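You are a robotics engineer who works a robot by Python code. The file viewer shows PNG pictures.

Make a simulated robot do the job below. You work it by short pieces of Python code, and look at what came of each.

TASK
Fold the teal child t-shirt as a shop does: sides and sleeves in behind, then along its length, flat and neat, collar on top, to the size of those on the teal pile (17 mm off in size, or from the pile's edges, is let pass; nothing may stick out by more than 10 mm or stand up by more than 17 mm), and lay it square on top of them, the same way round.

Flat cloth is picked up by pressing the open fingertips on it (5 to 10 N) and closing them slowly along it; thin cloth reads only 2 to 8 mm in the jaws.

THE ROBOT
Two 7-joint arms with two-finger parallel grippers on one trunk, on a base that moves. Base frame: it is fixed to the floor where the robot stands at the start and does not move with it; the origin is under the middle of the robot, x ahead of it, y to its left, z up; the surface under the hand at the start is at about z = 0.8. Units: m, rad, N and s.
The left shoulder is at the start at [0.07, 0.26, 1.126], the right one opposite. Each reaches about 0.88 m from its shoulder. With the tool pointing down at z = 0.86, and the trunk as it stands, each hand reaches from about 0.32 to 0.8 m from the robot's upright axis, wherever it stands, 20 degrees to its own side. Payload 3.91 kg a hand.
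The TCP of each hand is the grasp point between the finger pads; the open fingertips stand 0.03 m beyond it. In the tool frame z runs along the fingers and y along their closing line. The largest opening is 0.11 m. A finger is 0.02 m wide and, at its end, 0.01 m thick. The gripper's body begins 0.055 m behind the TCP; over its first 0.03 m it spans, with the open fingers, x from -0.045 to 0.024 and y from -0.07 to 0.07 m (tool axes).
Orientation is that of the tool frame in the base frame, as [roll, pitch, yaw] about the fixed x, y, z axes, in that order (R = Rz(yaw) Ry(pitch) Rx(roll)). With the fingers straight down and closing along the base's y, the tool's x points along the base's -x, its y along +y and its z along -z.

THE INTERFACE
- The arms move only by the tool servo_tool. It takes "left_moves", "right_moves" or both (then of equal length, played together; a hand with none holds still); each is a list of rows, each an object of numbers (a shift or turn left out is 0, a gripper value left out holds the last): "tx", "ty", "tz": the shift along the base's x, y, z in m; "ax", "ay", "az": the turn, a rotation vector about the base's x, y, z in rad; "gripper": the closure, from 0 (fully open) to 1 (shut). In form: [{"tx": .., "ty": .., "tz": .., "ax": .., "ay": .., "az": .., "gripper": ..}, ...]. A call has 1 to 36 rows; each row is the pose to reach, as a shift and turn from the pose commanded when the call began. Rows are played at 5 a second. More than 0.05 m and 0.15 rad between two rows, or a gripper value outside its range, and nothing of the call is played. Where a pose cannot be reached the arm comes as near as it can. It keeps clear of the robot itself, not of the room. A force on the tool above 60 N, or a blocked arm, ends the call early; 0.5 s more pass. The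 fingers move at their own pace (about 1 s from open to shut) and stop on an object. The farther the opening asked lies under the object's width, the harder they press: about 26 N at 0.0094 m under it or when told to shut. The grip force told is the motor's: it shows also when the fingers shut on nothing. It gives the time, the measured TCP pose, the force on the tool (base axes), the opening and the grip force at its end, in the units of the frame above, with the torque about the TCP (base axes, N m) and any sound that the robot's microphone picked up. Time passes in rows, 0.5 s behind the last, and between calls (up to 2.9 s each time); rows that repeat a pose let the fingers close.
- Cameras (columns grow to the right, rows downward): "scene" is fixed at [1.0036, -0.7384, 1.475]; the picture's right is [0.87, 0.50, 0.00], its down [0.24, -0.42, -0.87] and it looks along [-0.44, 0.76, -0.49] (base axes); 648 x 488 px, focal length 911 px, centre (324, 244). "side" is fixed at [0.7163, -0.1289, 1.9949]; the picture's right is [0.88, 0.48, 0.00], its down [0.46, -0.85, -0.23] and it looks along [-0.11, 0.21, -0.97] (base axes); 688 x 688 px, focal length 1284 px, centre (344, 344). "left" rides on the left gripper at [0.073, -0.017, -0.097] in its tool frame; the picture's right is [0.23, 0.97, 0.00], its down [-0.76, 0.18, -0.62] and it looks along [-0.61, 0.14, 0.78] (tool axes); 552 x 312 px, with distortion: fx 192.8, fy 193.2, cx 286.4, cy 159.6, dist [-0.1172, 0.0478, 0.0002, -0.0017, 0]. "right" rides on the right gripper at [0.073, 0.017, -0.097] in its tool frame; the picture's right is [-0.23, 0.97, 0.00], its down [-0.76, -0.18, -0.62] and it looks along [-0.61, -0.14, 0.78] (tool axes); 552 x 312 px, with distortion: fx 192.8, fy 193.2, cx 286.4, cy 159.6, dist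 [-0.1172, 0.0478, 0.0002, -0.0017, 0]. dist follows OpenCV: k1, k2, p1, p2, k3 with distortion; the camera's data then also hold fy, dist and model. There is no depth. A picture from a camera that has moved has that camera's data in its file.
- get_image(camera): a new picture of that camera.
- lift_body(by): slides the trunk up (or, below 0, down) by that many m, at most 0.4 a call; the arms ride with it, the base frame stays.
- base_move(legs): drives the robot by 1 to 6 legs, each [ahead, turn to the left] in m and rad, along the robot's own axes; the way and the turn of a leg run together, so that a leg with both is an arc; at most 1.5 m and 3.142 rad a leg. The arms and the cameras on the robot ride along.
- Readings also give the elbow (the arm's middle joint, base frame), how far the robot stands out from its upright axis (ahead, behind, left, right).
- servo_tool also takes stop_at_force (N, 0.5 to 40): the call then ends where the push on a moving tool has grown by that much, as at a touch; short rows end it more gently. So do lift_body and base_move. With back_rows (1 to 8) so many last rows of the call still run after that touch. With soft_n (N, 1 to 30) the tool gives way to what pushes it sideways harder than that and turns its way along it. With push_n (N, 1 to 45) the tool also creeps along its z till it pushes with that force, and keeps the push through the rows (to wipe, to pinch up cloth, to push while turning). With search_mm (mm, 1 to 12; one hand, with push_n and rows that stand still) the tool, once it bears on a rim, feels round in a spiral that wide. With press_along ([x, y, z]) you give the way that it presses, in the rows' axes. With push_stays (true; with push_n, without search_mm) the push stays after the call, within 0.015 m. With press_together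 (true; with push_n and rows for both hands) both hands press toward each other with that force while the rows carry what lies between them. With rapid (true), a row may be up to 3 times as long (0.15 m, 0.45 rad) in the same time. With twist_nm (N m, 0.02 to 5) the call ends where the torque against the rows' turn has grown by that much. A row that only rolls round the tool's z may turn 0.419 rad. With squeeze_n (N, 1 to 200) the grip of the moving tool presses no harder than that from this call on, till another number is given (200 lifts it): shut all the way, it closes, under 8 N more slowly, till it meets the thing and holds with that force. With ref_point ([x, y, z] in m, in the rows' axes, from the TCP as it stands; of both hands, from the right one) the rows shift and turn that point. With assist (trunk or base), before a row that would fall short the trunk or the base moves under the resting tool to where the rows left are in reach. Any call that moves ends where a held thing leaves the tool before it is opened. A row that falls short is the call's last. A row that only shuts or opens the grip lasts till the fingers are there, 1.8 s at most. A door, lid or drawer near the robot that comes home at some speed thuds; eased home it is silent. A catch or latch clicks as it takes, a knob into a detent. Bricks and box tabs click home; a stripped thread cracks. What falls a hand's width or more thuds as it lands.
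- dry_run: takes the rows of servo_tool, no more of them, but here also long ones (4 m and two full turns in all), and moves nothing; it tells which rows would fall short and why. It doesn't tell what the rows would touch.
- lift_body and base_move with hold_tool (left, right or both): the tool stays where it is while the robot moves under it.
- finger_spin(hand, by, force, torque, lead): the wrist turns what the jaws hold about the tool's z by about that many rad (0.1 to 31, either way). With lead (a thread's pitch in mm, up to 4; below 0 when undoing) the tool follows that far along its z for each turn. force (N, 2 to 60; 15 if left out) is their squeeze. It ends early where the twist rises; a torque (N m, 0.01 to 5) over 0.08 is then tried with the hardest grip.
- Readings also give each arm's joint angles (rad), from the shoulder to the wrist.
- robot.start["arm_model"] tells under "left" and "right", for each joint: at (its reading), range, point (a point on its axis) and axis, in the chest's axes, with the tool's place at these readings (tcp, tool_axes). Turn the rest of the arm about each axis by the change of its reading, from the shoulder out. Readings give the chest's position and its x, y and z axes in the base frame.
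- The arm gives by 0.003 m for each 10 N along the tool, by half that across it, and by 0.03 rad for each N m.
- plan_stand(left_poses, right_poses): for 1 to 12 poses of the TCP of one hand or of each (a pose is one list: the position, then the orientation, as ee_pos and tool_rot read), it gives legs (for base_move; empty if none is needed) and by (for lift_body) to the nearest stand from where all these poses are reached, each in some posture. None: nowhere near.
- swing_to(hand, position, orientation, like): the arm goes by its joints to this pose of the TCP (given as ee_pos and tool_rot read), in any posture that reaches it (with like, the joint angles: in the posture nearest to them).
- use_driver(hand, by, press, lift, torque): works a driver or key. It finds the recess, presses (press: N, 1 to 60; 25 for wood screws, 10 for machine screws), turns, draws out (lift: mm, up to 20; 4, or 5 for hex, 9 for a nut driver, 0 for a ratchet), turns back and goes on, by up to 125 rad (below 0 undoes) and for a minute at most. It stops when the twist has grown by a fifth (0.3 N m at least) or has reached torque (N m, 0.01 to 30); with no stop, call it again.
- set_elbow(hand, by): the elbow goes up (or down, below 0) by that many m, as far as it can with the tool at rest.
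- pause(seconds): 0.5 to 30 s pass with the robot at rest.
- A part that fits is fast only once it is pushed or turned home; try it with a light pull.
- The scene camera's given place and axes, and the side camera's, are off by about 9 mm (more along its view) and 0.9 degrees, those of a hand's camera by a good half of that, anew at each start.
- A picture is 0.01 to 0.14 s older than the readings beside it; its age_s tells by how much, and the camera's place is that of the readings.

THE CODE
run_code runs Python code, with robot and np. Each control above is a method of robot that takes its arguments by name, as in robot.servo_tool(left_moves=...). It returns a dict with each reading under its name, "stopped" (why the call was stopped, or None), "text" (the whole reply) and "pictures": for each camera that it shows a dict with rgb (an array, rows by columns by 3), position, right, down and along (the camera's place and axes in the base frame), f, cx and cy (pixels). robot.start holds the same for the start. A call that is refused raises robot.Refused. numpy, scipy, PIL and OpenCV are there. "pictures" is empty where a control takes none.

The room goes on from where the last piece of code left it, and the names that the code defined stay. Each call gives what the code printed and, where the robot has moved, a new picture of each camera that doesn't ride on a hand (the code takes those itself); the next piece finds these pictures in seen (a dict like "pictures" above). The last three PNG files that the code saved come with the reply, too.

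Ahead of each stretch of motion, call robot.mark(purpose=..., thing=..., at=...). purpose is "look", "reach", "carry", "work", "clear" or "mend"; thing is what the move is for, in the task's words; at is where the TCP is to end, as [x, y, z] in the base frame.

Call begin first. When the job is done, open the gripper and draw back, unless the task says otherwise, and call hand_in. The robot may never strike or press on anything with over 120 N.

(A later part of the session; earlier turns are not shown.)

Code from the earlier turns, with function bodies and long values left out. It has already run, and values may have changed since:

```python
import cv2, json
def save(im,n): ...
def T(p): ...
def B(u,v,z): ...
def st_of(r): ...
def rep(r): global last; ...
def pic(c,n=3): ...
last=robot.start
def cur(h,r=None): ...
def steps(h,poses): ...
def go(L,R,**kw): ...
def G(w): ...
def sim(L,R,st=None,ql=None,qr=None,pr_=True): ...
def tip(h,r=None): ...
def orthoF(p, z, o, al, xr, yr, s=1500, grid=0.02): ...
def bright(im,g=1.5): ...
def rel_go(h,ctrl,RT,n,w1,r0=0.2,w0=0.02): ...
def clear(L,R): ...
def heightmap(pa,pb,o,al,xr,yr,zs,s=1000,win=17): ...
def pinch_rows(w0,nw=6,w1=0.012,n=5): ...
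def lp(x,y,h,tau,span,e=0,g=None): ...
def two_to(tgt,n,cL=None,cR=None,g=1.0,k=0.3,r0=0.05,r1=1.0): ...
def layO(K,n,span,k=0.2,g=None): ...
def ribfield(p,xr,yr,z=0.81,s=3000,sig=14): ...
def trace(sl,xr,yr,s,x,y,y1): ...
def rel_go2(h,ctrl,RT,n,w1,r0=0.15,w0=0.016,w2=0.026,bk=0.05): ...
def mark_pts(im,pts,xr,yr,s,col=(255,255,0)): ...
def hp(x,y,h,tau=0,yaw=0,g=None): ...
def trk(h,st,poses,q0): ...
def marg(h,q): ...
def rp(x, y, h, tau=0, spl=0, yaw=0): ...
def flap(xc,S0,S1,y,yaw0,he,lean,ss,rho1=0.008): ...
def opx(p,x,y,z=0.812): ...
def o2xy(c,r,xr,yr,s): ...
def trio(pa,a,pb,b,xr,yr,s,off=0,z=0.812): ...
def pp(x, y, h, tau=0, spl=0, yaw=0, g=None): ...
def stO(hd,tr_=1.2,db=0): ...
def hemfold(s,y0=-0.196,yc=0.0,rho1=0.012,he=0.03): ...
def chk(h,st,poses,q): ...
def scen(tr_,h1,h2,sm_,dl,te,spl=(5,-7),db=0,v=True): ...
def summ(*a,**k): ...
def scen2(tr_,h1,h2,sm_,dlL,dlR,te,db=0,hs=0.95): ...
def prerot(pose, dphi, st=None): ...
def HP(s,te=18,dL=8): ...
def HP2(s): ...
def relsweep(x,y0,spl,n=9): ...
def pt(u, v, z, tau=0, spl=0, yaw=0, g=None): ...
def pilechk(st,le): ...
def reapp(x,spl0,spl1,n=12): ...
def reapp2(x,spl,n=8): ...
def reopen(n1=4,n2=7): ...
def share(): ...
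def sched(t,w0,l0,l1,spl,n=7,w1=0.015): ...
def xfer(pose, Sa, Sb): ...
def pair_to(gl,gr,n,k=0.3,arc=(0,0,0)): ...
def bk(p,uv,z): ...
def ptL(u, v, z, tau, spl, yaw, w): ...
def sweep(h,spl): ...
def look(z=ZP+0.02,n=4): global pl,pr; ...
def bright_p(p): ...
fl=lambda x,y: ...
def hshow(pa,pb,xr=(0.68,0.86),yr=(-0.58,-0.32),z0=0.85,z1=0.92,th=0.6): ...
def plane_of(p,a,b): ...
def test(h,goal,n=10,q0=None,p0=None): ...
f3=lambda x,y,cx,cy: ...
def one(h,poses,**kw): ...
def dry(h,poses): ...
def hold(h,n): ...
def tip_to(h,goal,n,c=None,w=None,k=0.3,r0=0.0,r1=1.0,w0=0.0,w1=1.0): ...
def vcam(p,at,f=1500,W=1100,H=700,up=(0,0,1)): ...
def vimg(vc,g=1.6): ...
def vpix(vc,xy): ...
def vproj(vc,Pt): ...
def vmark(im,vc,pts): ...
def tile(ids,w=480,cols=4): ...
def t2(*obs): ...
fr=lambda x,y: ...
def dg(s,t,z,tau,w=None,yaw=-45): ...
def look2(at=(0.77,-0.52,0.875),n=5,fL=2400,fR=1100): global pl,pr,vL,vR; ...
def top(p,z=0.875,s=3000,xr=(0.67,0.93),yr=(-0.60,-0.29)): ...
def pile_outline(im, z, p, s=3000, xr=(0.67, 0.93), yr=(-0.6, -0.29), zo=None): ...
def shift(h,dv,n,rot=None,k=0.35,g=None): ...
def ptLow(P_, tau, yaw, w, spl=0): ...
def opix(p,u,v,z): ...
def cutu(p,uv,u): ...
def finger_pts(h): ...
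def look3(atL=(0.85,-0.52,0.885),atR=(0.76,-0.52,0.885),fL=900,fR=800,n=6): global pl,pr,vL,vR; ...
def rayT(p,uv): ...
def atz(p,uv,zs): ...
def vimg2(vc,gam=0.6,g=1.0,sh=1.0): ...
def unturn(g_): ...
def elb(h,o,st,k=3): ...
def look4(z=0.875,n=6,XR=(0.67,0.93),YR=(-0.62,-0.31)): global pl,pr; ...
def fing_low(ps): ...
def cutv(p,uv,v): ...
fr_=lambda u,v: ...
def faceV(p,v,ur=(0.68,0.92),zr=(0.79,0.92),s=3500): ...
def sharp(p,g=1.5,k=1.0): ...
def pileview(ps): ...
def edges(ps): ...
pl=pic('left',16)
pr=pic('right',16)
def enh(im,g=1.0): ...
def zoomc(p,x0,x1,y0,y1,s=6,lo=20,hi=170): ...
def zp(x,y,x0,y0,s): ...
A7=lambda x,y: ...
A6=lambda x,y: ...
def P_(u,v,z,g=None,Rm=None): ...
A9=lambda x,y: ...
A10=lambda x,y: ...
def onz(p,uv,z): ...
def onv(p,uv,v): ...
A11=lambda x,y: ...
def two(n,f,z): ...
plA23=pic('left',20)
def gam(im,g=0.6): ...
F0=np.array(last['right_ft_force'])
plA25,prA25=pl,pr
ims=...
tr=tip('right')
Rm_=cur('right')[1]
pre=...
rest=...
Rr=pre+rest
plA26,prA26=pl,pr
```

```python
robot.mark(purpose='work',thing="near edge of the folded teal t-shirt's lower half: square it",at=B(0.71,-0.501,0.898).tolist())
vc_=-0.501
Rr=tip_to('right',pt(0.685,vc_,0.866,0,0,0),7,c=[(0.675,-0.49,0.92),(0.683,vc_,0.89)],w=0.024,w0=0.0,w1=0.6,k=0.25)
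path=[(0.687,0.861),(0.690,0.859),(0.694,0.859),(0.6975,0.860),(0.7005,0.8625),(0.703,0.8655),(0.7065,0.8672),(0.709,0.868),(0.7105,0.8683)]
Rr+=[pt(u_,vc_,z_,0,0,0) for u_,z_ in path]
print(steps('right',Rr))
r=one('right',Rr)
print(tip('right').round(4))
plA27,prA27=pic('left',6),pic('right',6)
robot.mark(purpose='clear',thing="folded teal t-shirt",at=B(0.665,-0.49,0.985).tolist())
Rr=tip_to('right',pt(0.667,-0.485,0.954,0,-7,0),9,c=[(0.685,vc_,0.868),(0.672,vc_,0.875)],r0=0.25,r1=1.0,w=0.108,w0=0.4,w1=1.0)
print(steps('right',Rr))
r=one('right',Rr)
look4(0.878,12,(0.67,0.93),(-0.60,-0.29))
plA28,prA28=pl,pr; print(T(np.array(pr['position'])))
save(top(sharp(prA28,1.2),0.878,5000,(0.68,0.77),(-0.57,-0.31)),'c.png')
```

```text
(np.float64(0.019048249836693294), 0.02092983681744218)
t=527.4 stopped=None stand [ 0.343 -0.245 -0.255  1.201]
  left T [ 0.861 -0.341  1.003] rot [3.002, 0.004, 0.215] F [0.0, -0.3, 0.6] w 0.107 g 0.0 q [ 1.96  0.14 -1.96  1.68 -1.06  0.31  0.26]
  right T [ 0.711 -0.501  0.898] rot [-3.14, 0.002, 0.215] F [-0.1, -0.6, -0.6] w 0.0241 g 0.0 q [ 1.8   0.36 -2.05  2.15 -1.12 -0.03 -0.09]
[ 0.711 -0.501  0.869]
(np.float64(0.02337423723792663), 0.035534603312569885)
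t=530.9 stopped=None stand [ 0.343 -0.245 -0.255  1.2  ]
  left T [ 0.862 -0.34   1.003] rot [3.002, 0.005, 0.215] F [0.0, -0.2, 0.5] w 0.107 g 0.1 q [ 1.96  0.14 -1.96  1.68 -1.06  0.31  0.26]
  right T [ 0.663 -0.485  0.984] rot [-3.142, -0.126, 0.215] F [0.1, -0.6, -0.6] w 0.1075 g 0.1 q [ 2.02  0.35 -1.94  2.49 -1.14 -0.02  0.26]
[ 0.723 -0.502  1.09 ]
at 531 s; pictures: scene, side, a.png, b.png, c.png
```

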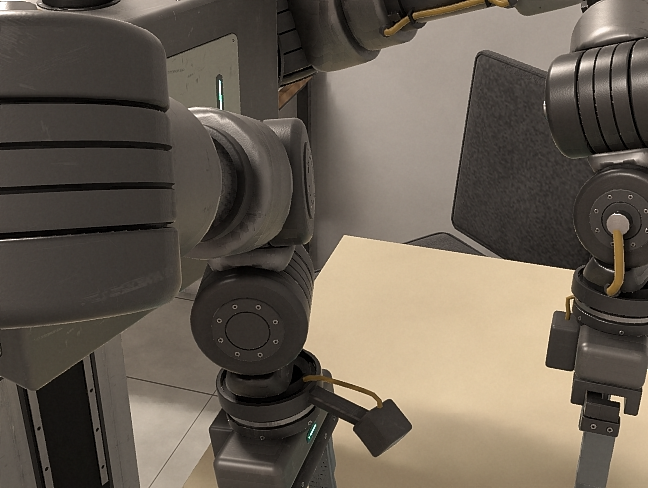

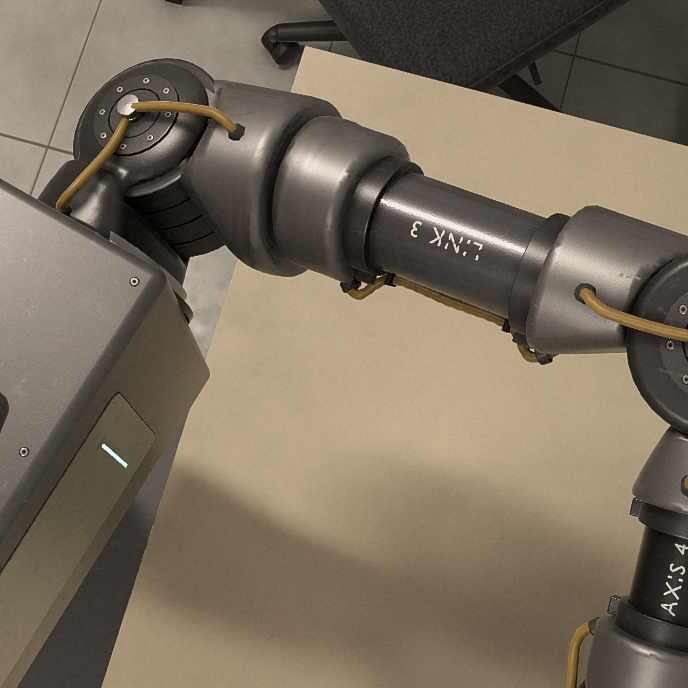

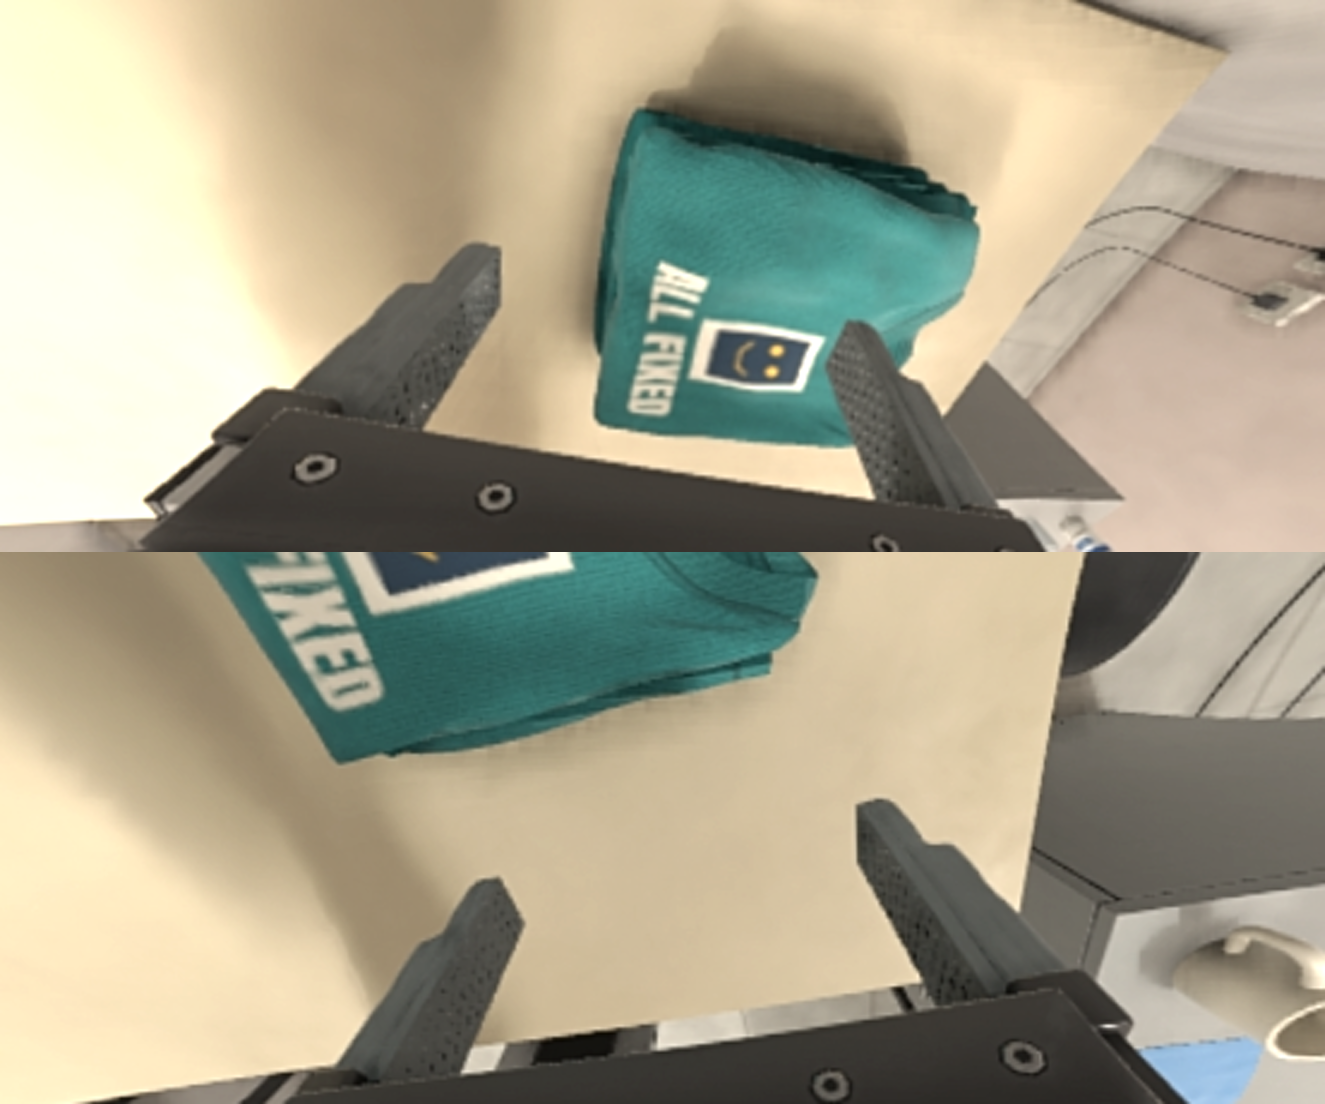

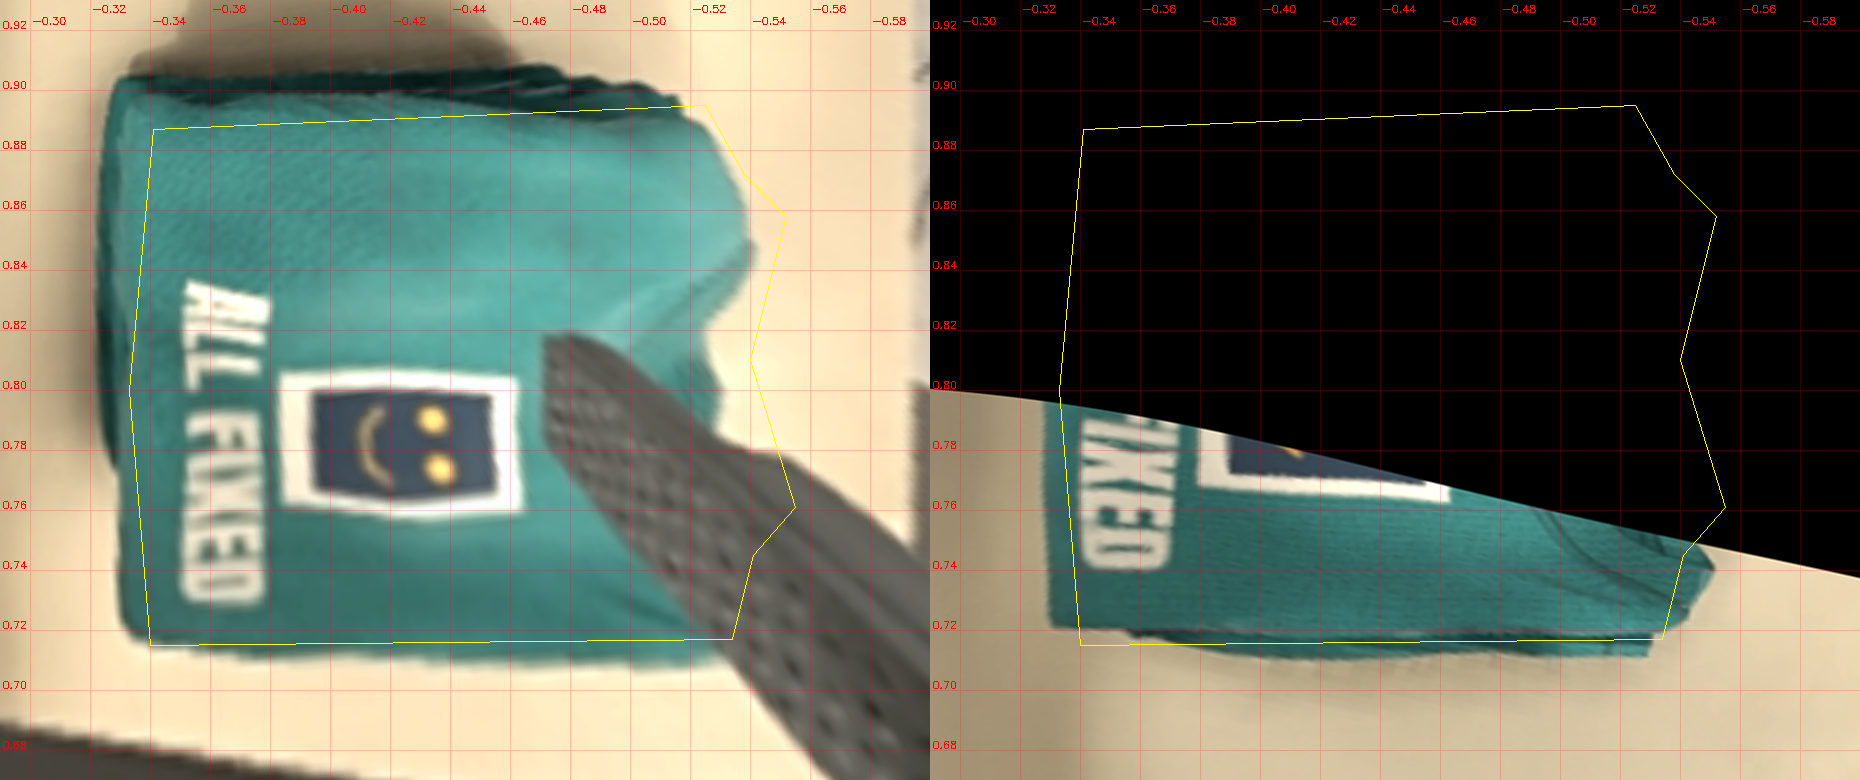

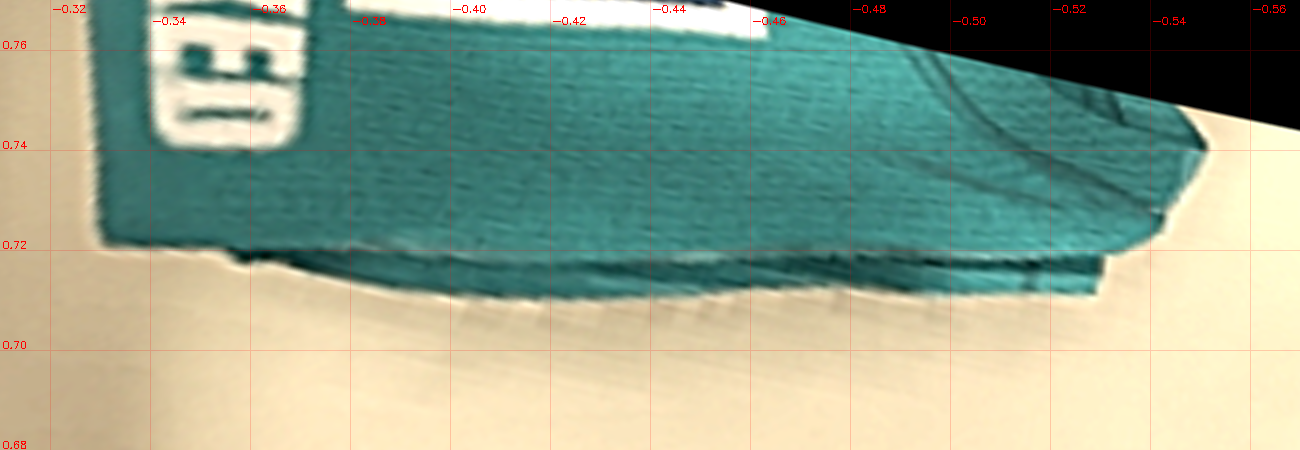

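```python
Lr=tip_to('left',pt(0.80,-0.30,1.05,12,0,0),6); Rr=tip_to('right',pt(0.715,-0.565,1.03,0,0,0),6)
print(steps('left',Lr),steps('right',Rr),clear(Lr,Rr)); sa,sb=sim(Lr,Rr); print(elb('left',sa,st_of(last))[:,0].max())
robot.mark(purpose='clear',thing="folded teal t-shirt",at=B(0.715,-0.565,1.06).tolist())
r=go(Lr,Rr)
look4(0.88,16,(0.67,0.93),(-0.60,-0.29))
plA29,prA29=pl,pr; print(T(np.array(pl['position'])),T(np.array(pr['position'])))
save(hshow(plA28,plA29,(0.70,0.91),(-0.56,-0.32),0.86,0.91,0.5),'c.png')
```

```text
(np.float64(0.02354759653821214), 0.015149739100422504) (np.float64(0.026408309412704625), 0.027259833634459562) [0.121, 0.13, 0.126, 0.129, 0.142, 0.149]
Lerr 0.0 Rerr 0.0 armdist 0.245 q end [ 2.11  0.33 -1.82  2.03 -1.07  0.34  0.46] [ 2.2   0.54 -2.01  2.16 -1.19  0.39 -0.25]
0.8276001164347419
t=532.5 stopped=None stand [ 0.343 -0.245 -0.255  1.2  ]
  left T [ 0.8   -0.294  1.08 ] rot [2.93, -0.003, 0.208] F [-0.2, -0.3, 0.4] w 0.107 g 0.0 q [ 2.1   0.33 -1.8   2.04 -1.09  0.33  0.46]
  right T [ 0.716 -0.565  1.06 ] rot [-3.138, 0.003, 0.213] F [0.4, -0.5, -0.7] w 0.1075 g 0.0 q [ 2.18  0.56 -1.97  2.17 -1.23  0.39 -0.25]
[ 0.873 -0.257  1.171] [ 0.788 -0.583  1.157]
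at 532 s; pictures: scene, side, a.png, b.png, c.png
```

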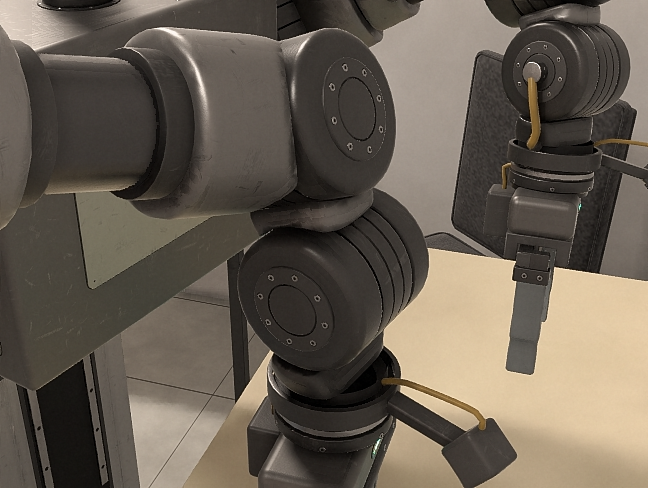

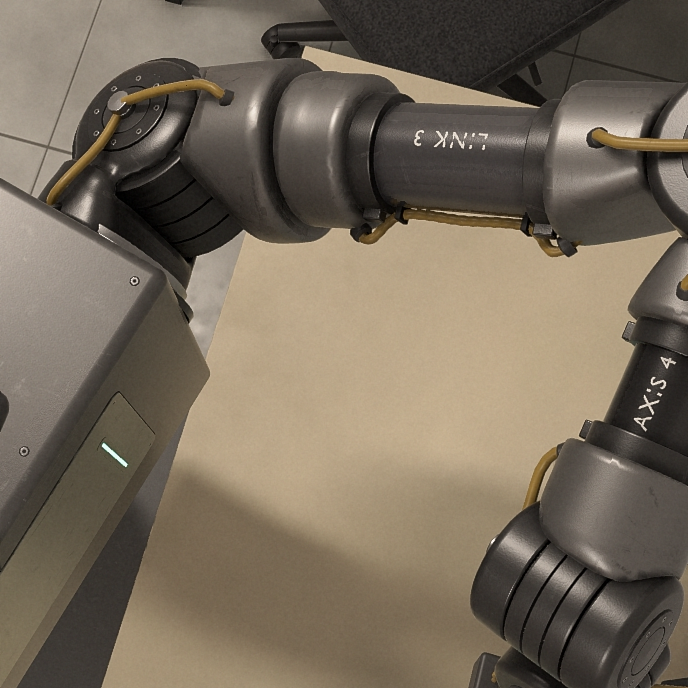

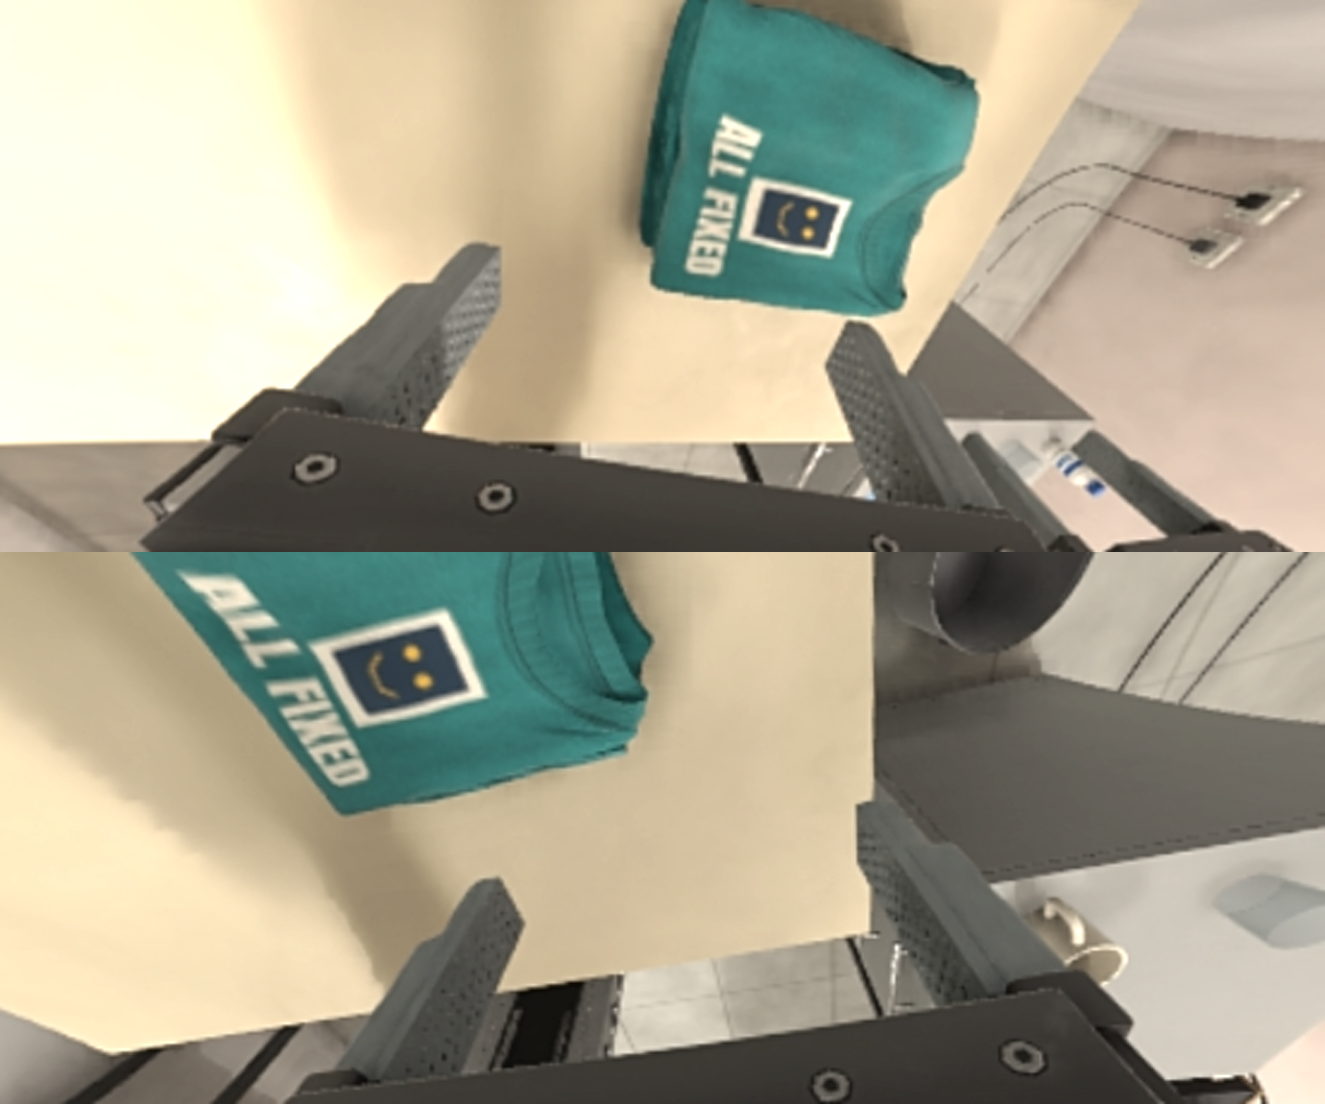

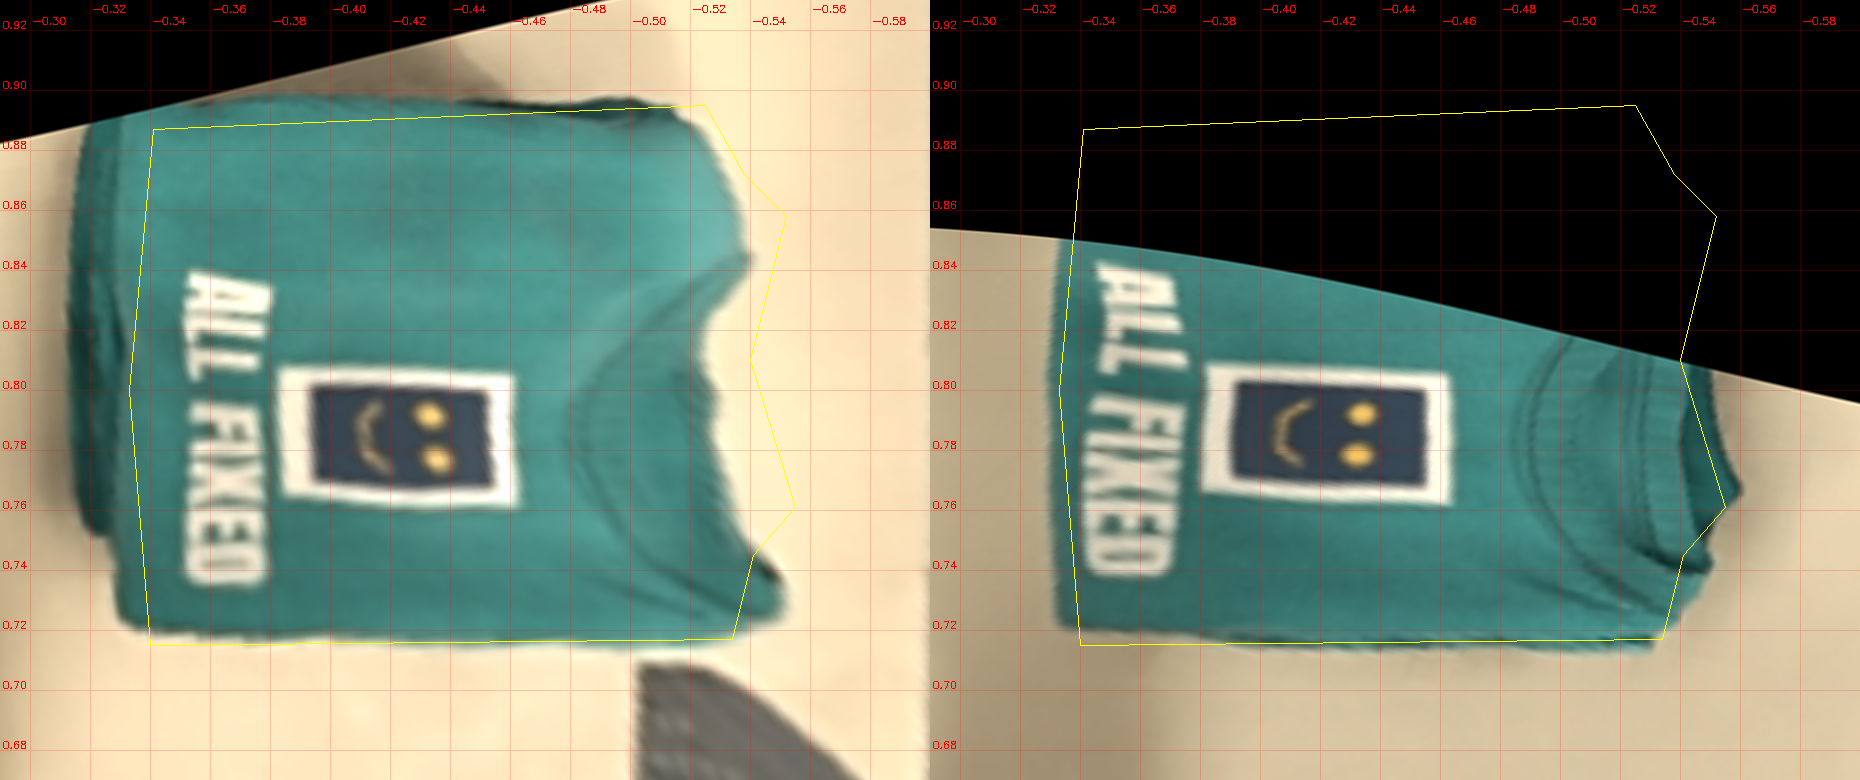

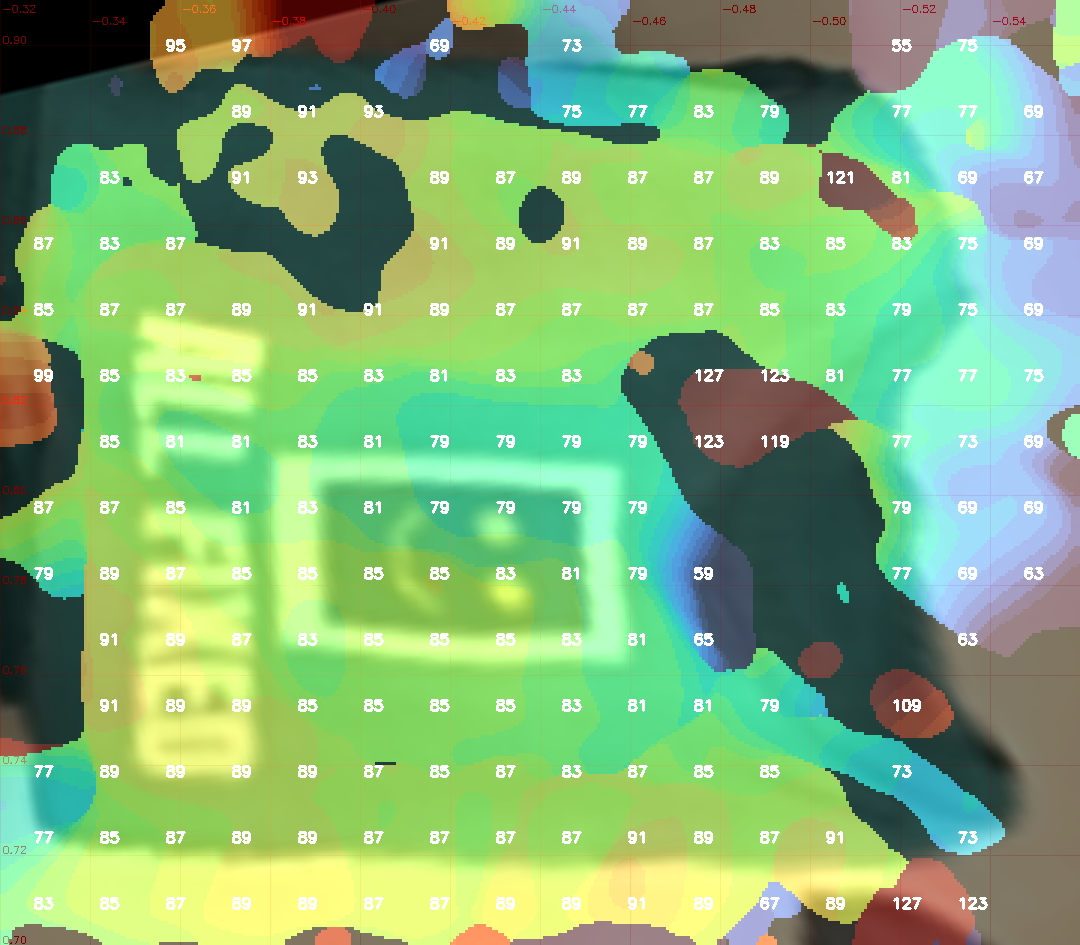

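```python
r=robot.pause(seconds=5); rep(r)
plA30,prA30=pic('left',16),pic('right',16)
for a_,b_ in ((plA29,plA30),(prA29,prA30)):
    df=np.abs(cv2.GaussianBlur(a_['rgb'].astype(np.float32),(0,0),1)-cv2.GaussianBlur(b_['rgb'].astype(np.float32),(0,0),1)).max(2)
    print('max change',df[:140].max().round(1),'px>15:',int((df[:140]>15).sum()))
save(cv2.resize(bright(plA30['rgb'][0:145,255:420],1.25),None,fx=7,fy=7,interpolation=cv2.INTER_CUBIC),'a.png')
save(hshow(prA28,prA30,(0.70,0.80),(-0.565,-0.32),0.86,0.91,0.5),'b.png')
```

```text
t=537.5 stopped=None stand [ 0.343 -0.245 -0.255  1.201]
  left T [ 0.8   -0.294  1.08 ] rot [2.93, -0.003, 0.208] F [-0.3, -0.4, 0.6] w 0.107 g 0.1 q [ 2.1   0.33 -1.8   2.04 -1.09  0.33  0.46]
  right T [ 0.715 -0.565  1.06 ] rot [-3.138, 0.002, 0.213] F [0.3, -0.6, -0.7] w 0.1075 g 0.1 q [ 2.18  0.56 -1.97  2.17 -1.23  0.39 -0.25]
max change 25.1 px>15: 69
max change 27.4 px>15: 550
at 537 s; pictures: scene, side, a.png, b.png
```

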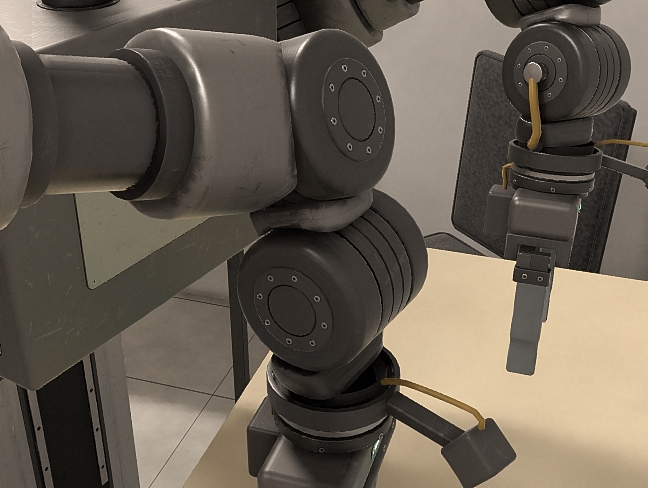

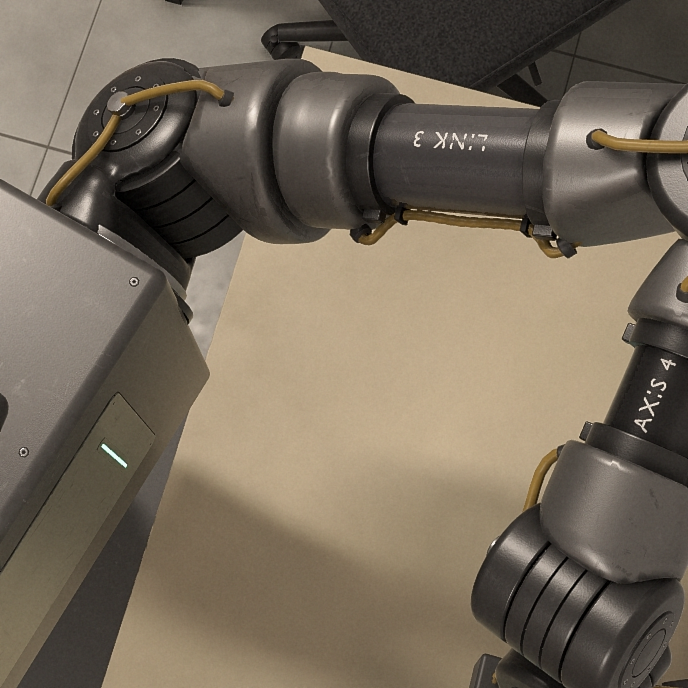

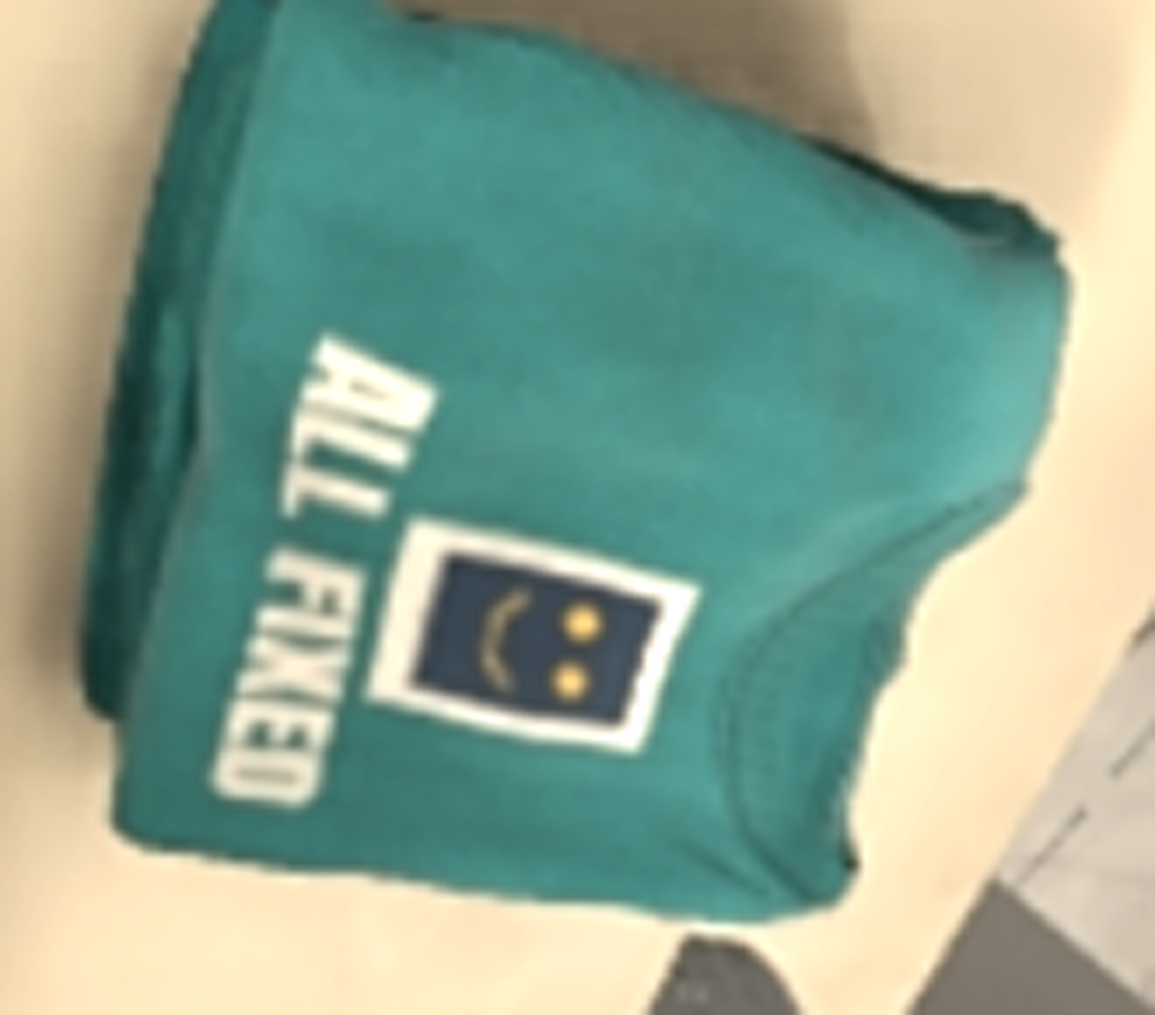

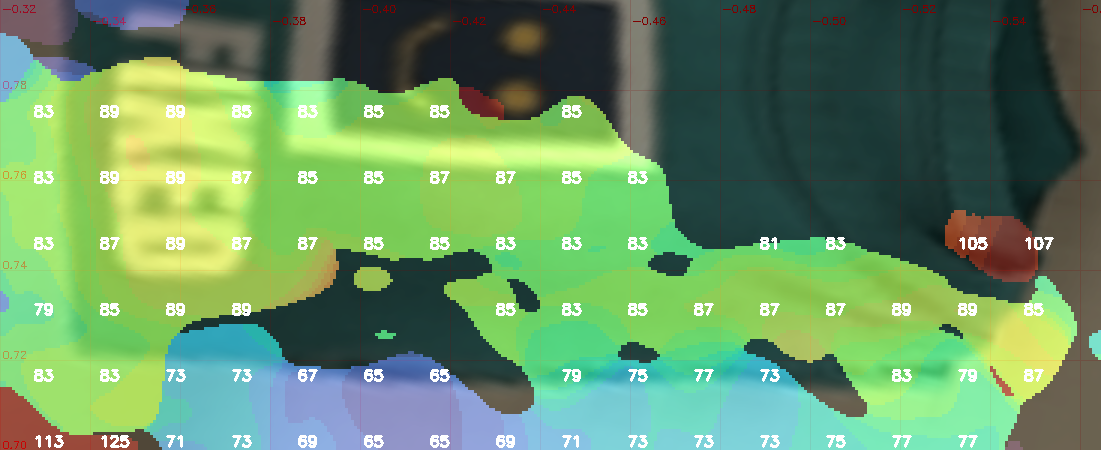

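```python
ims=[orthoF(sharp(p,1.5,0.8),0.878,(0,0),0,(0.695,0.765),(-0.565,-0.32),5000,0.01) for p in (prA28,prA29,prA30)]
save(np.vstack(ims),'a.png')
def pixz(p,u,v,z=0.878): return opix(p,u,v,z)[0]
print(t2((prA28,pixz(prA28,0.7405,-0.5515)),(prA29,opix(prA29,0.742,-0.551,0.88)[0]),(plA29,opix(plA29,0.736,-0.551,0.88)[0])))
```

```text
(array([ 0.74 , -0.55 ,  0.881]), [-0.3, -0.0, 1.0])
at 537 s; pictures: a.png
```

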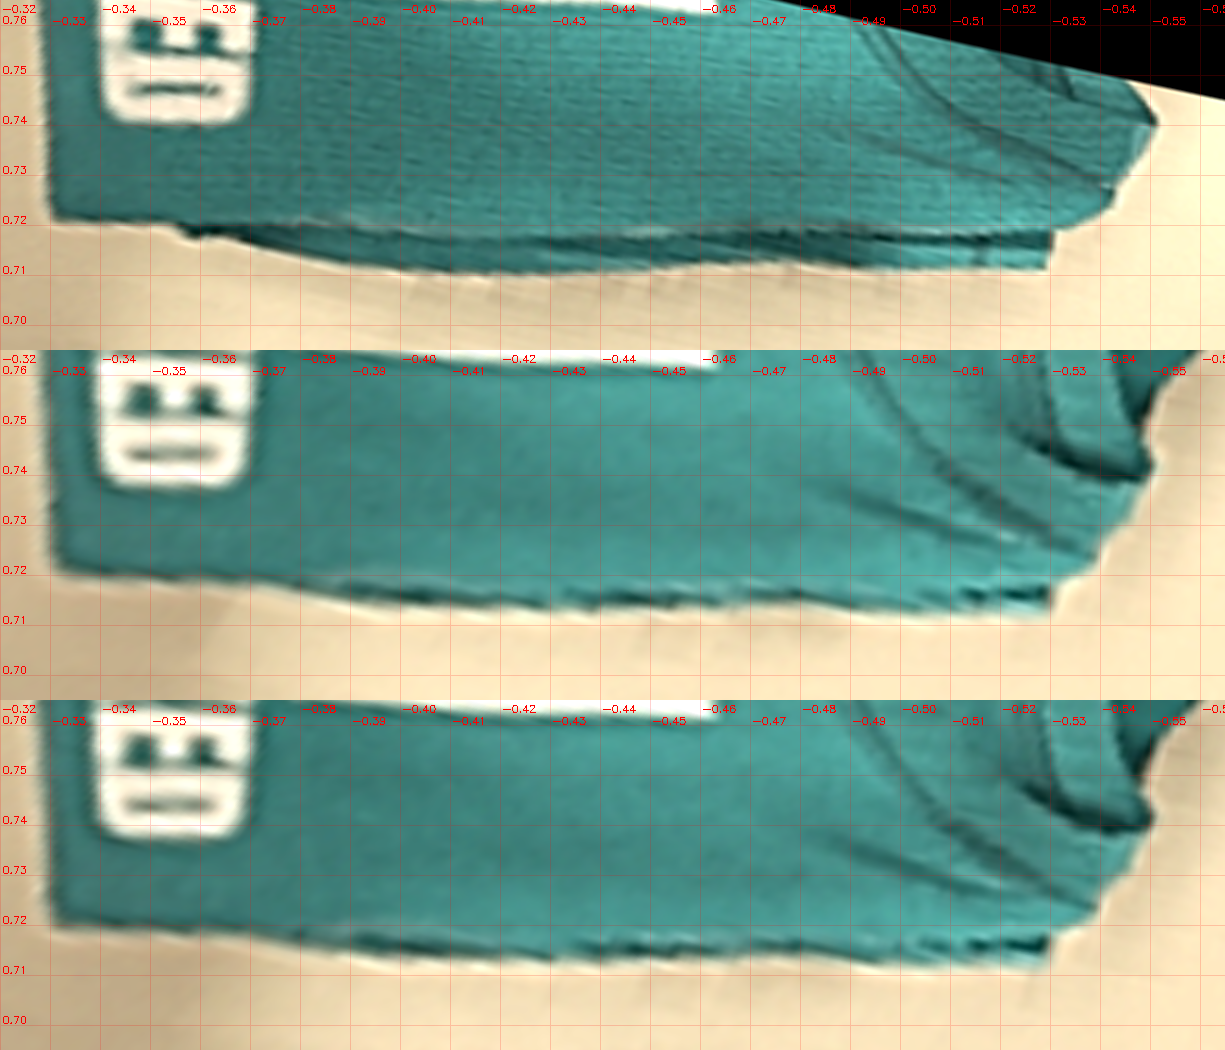

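Request:
hand_in()

```text
Handed in.
```

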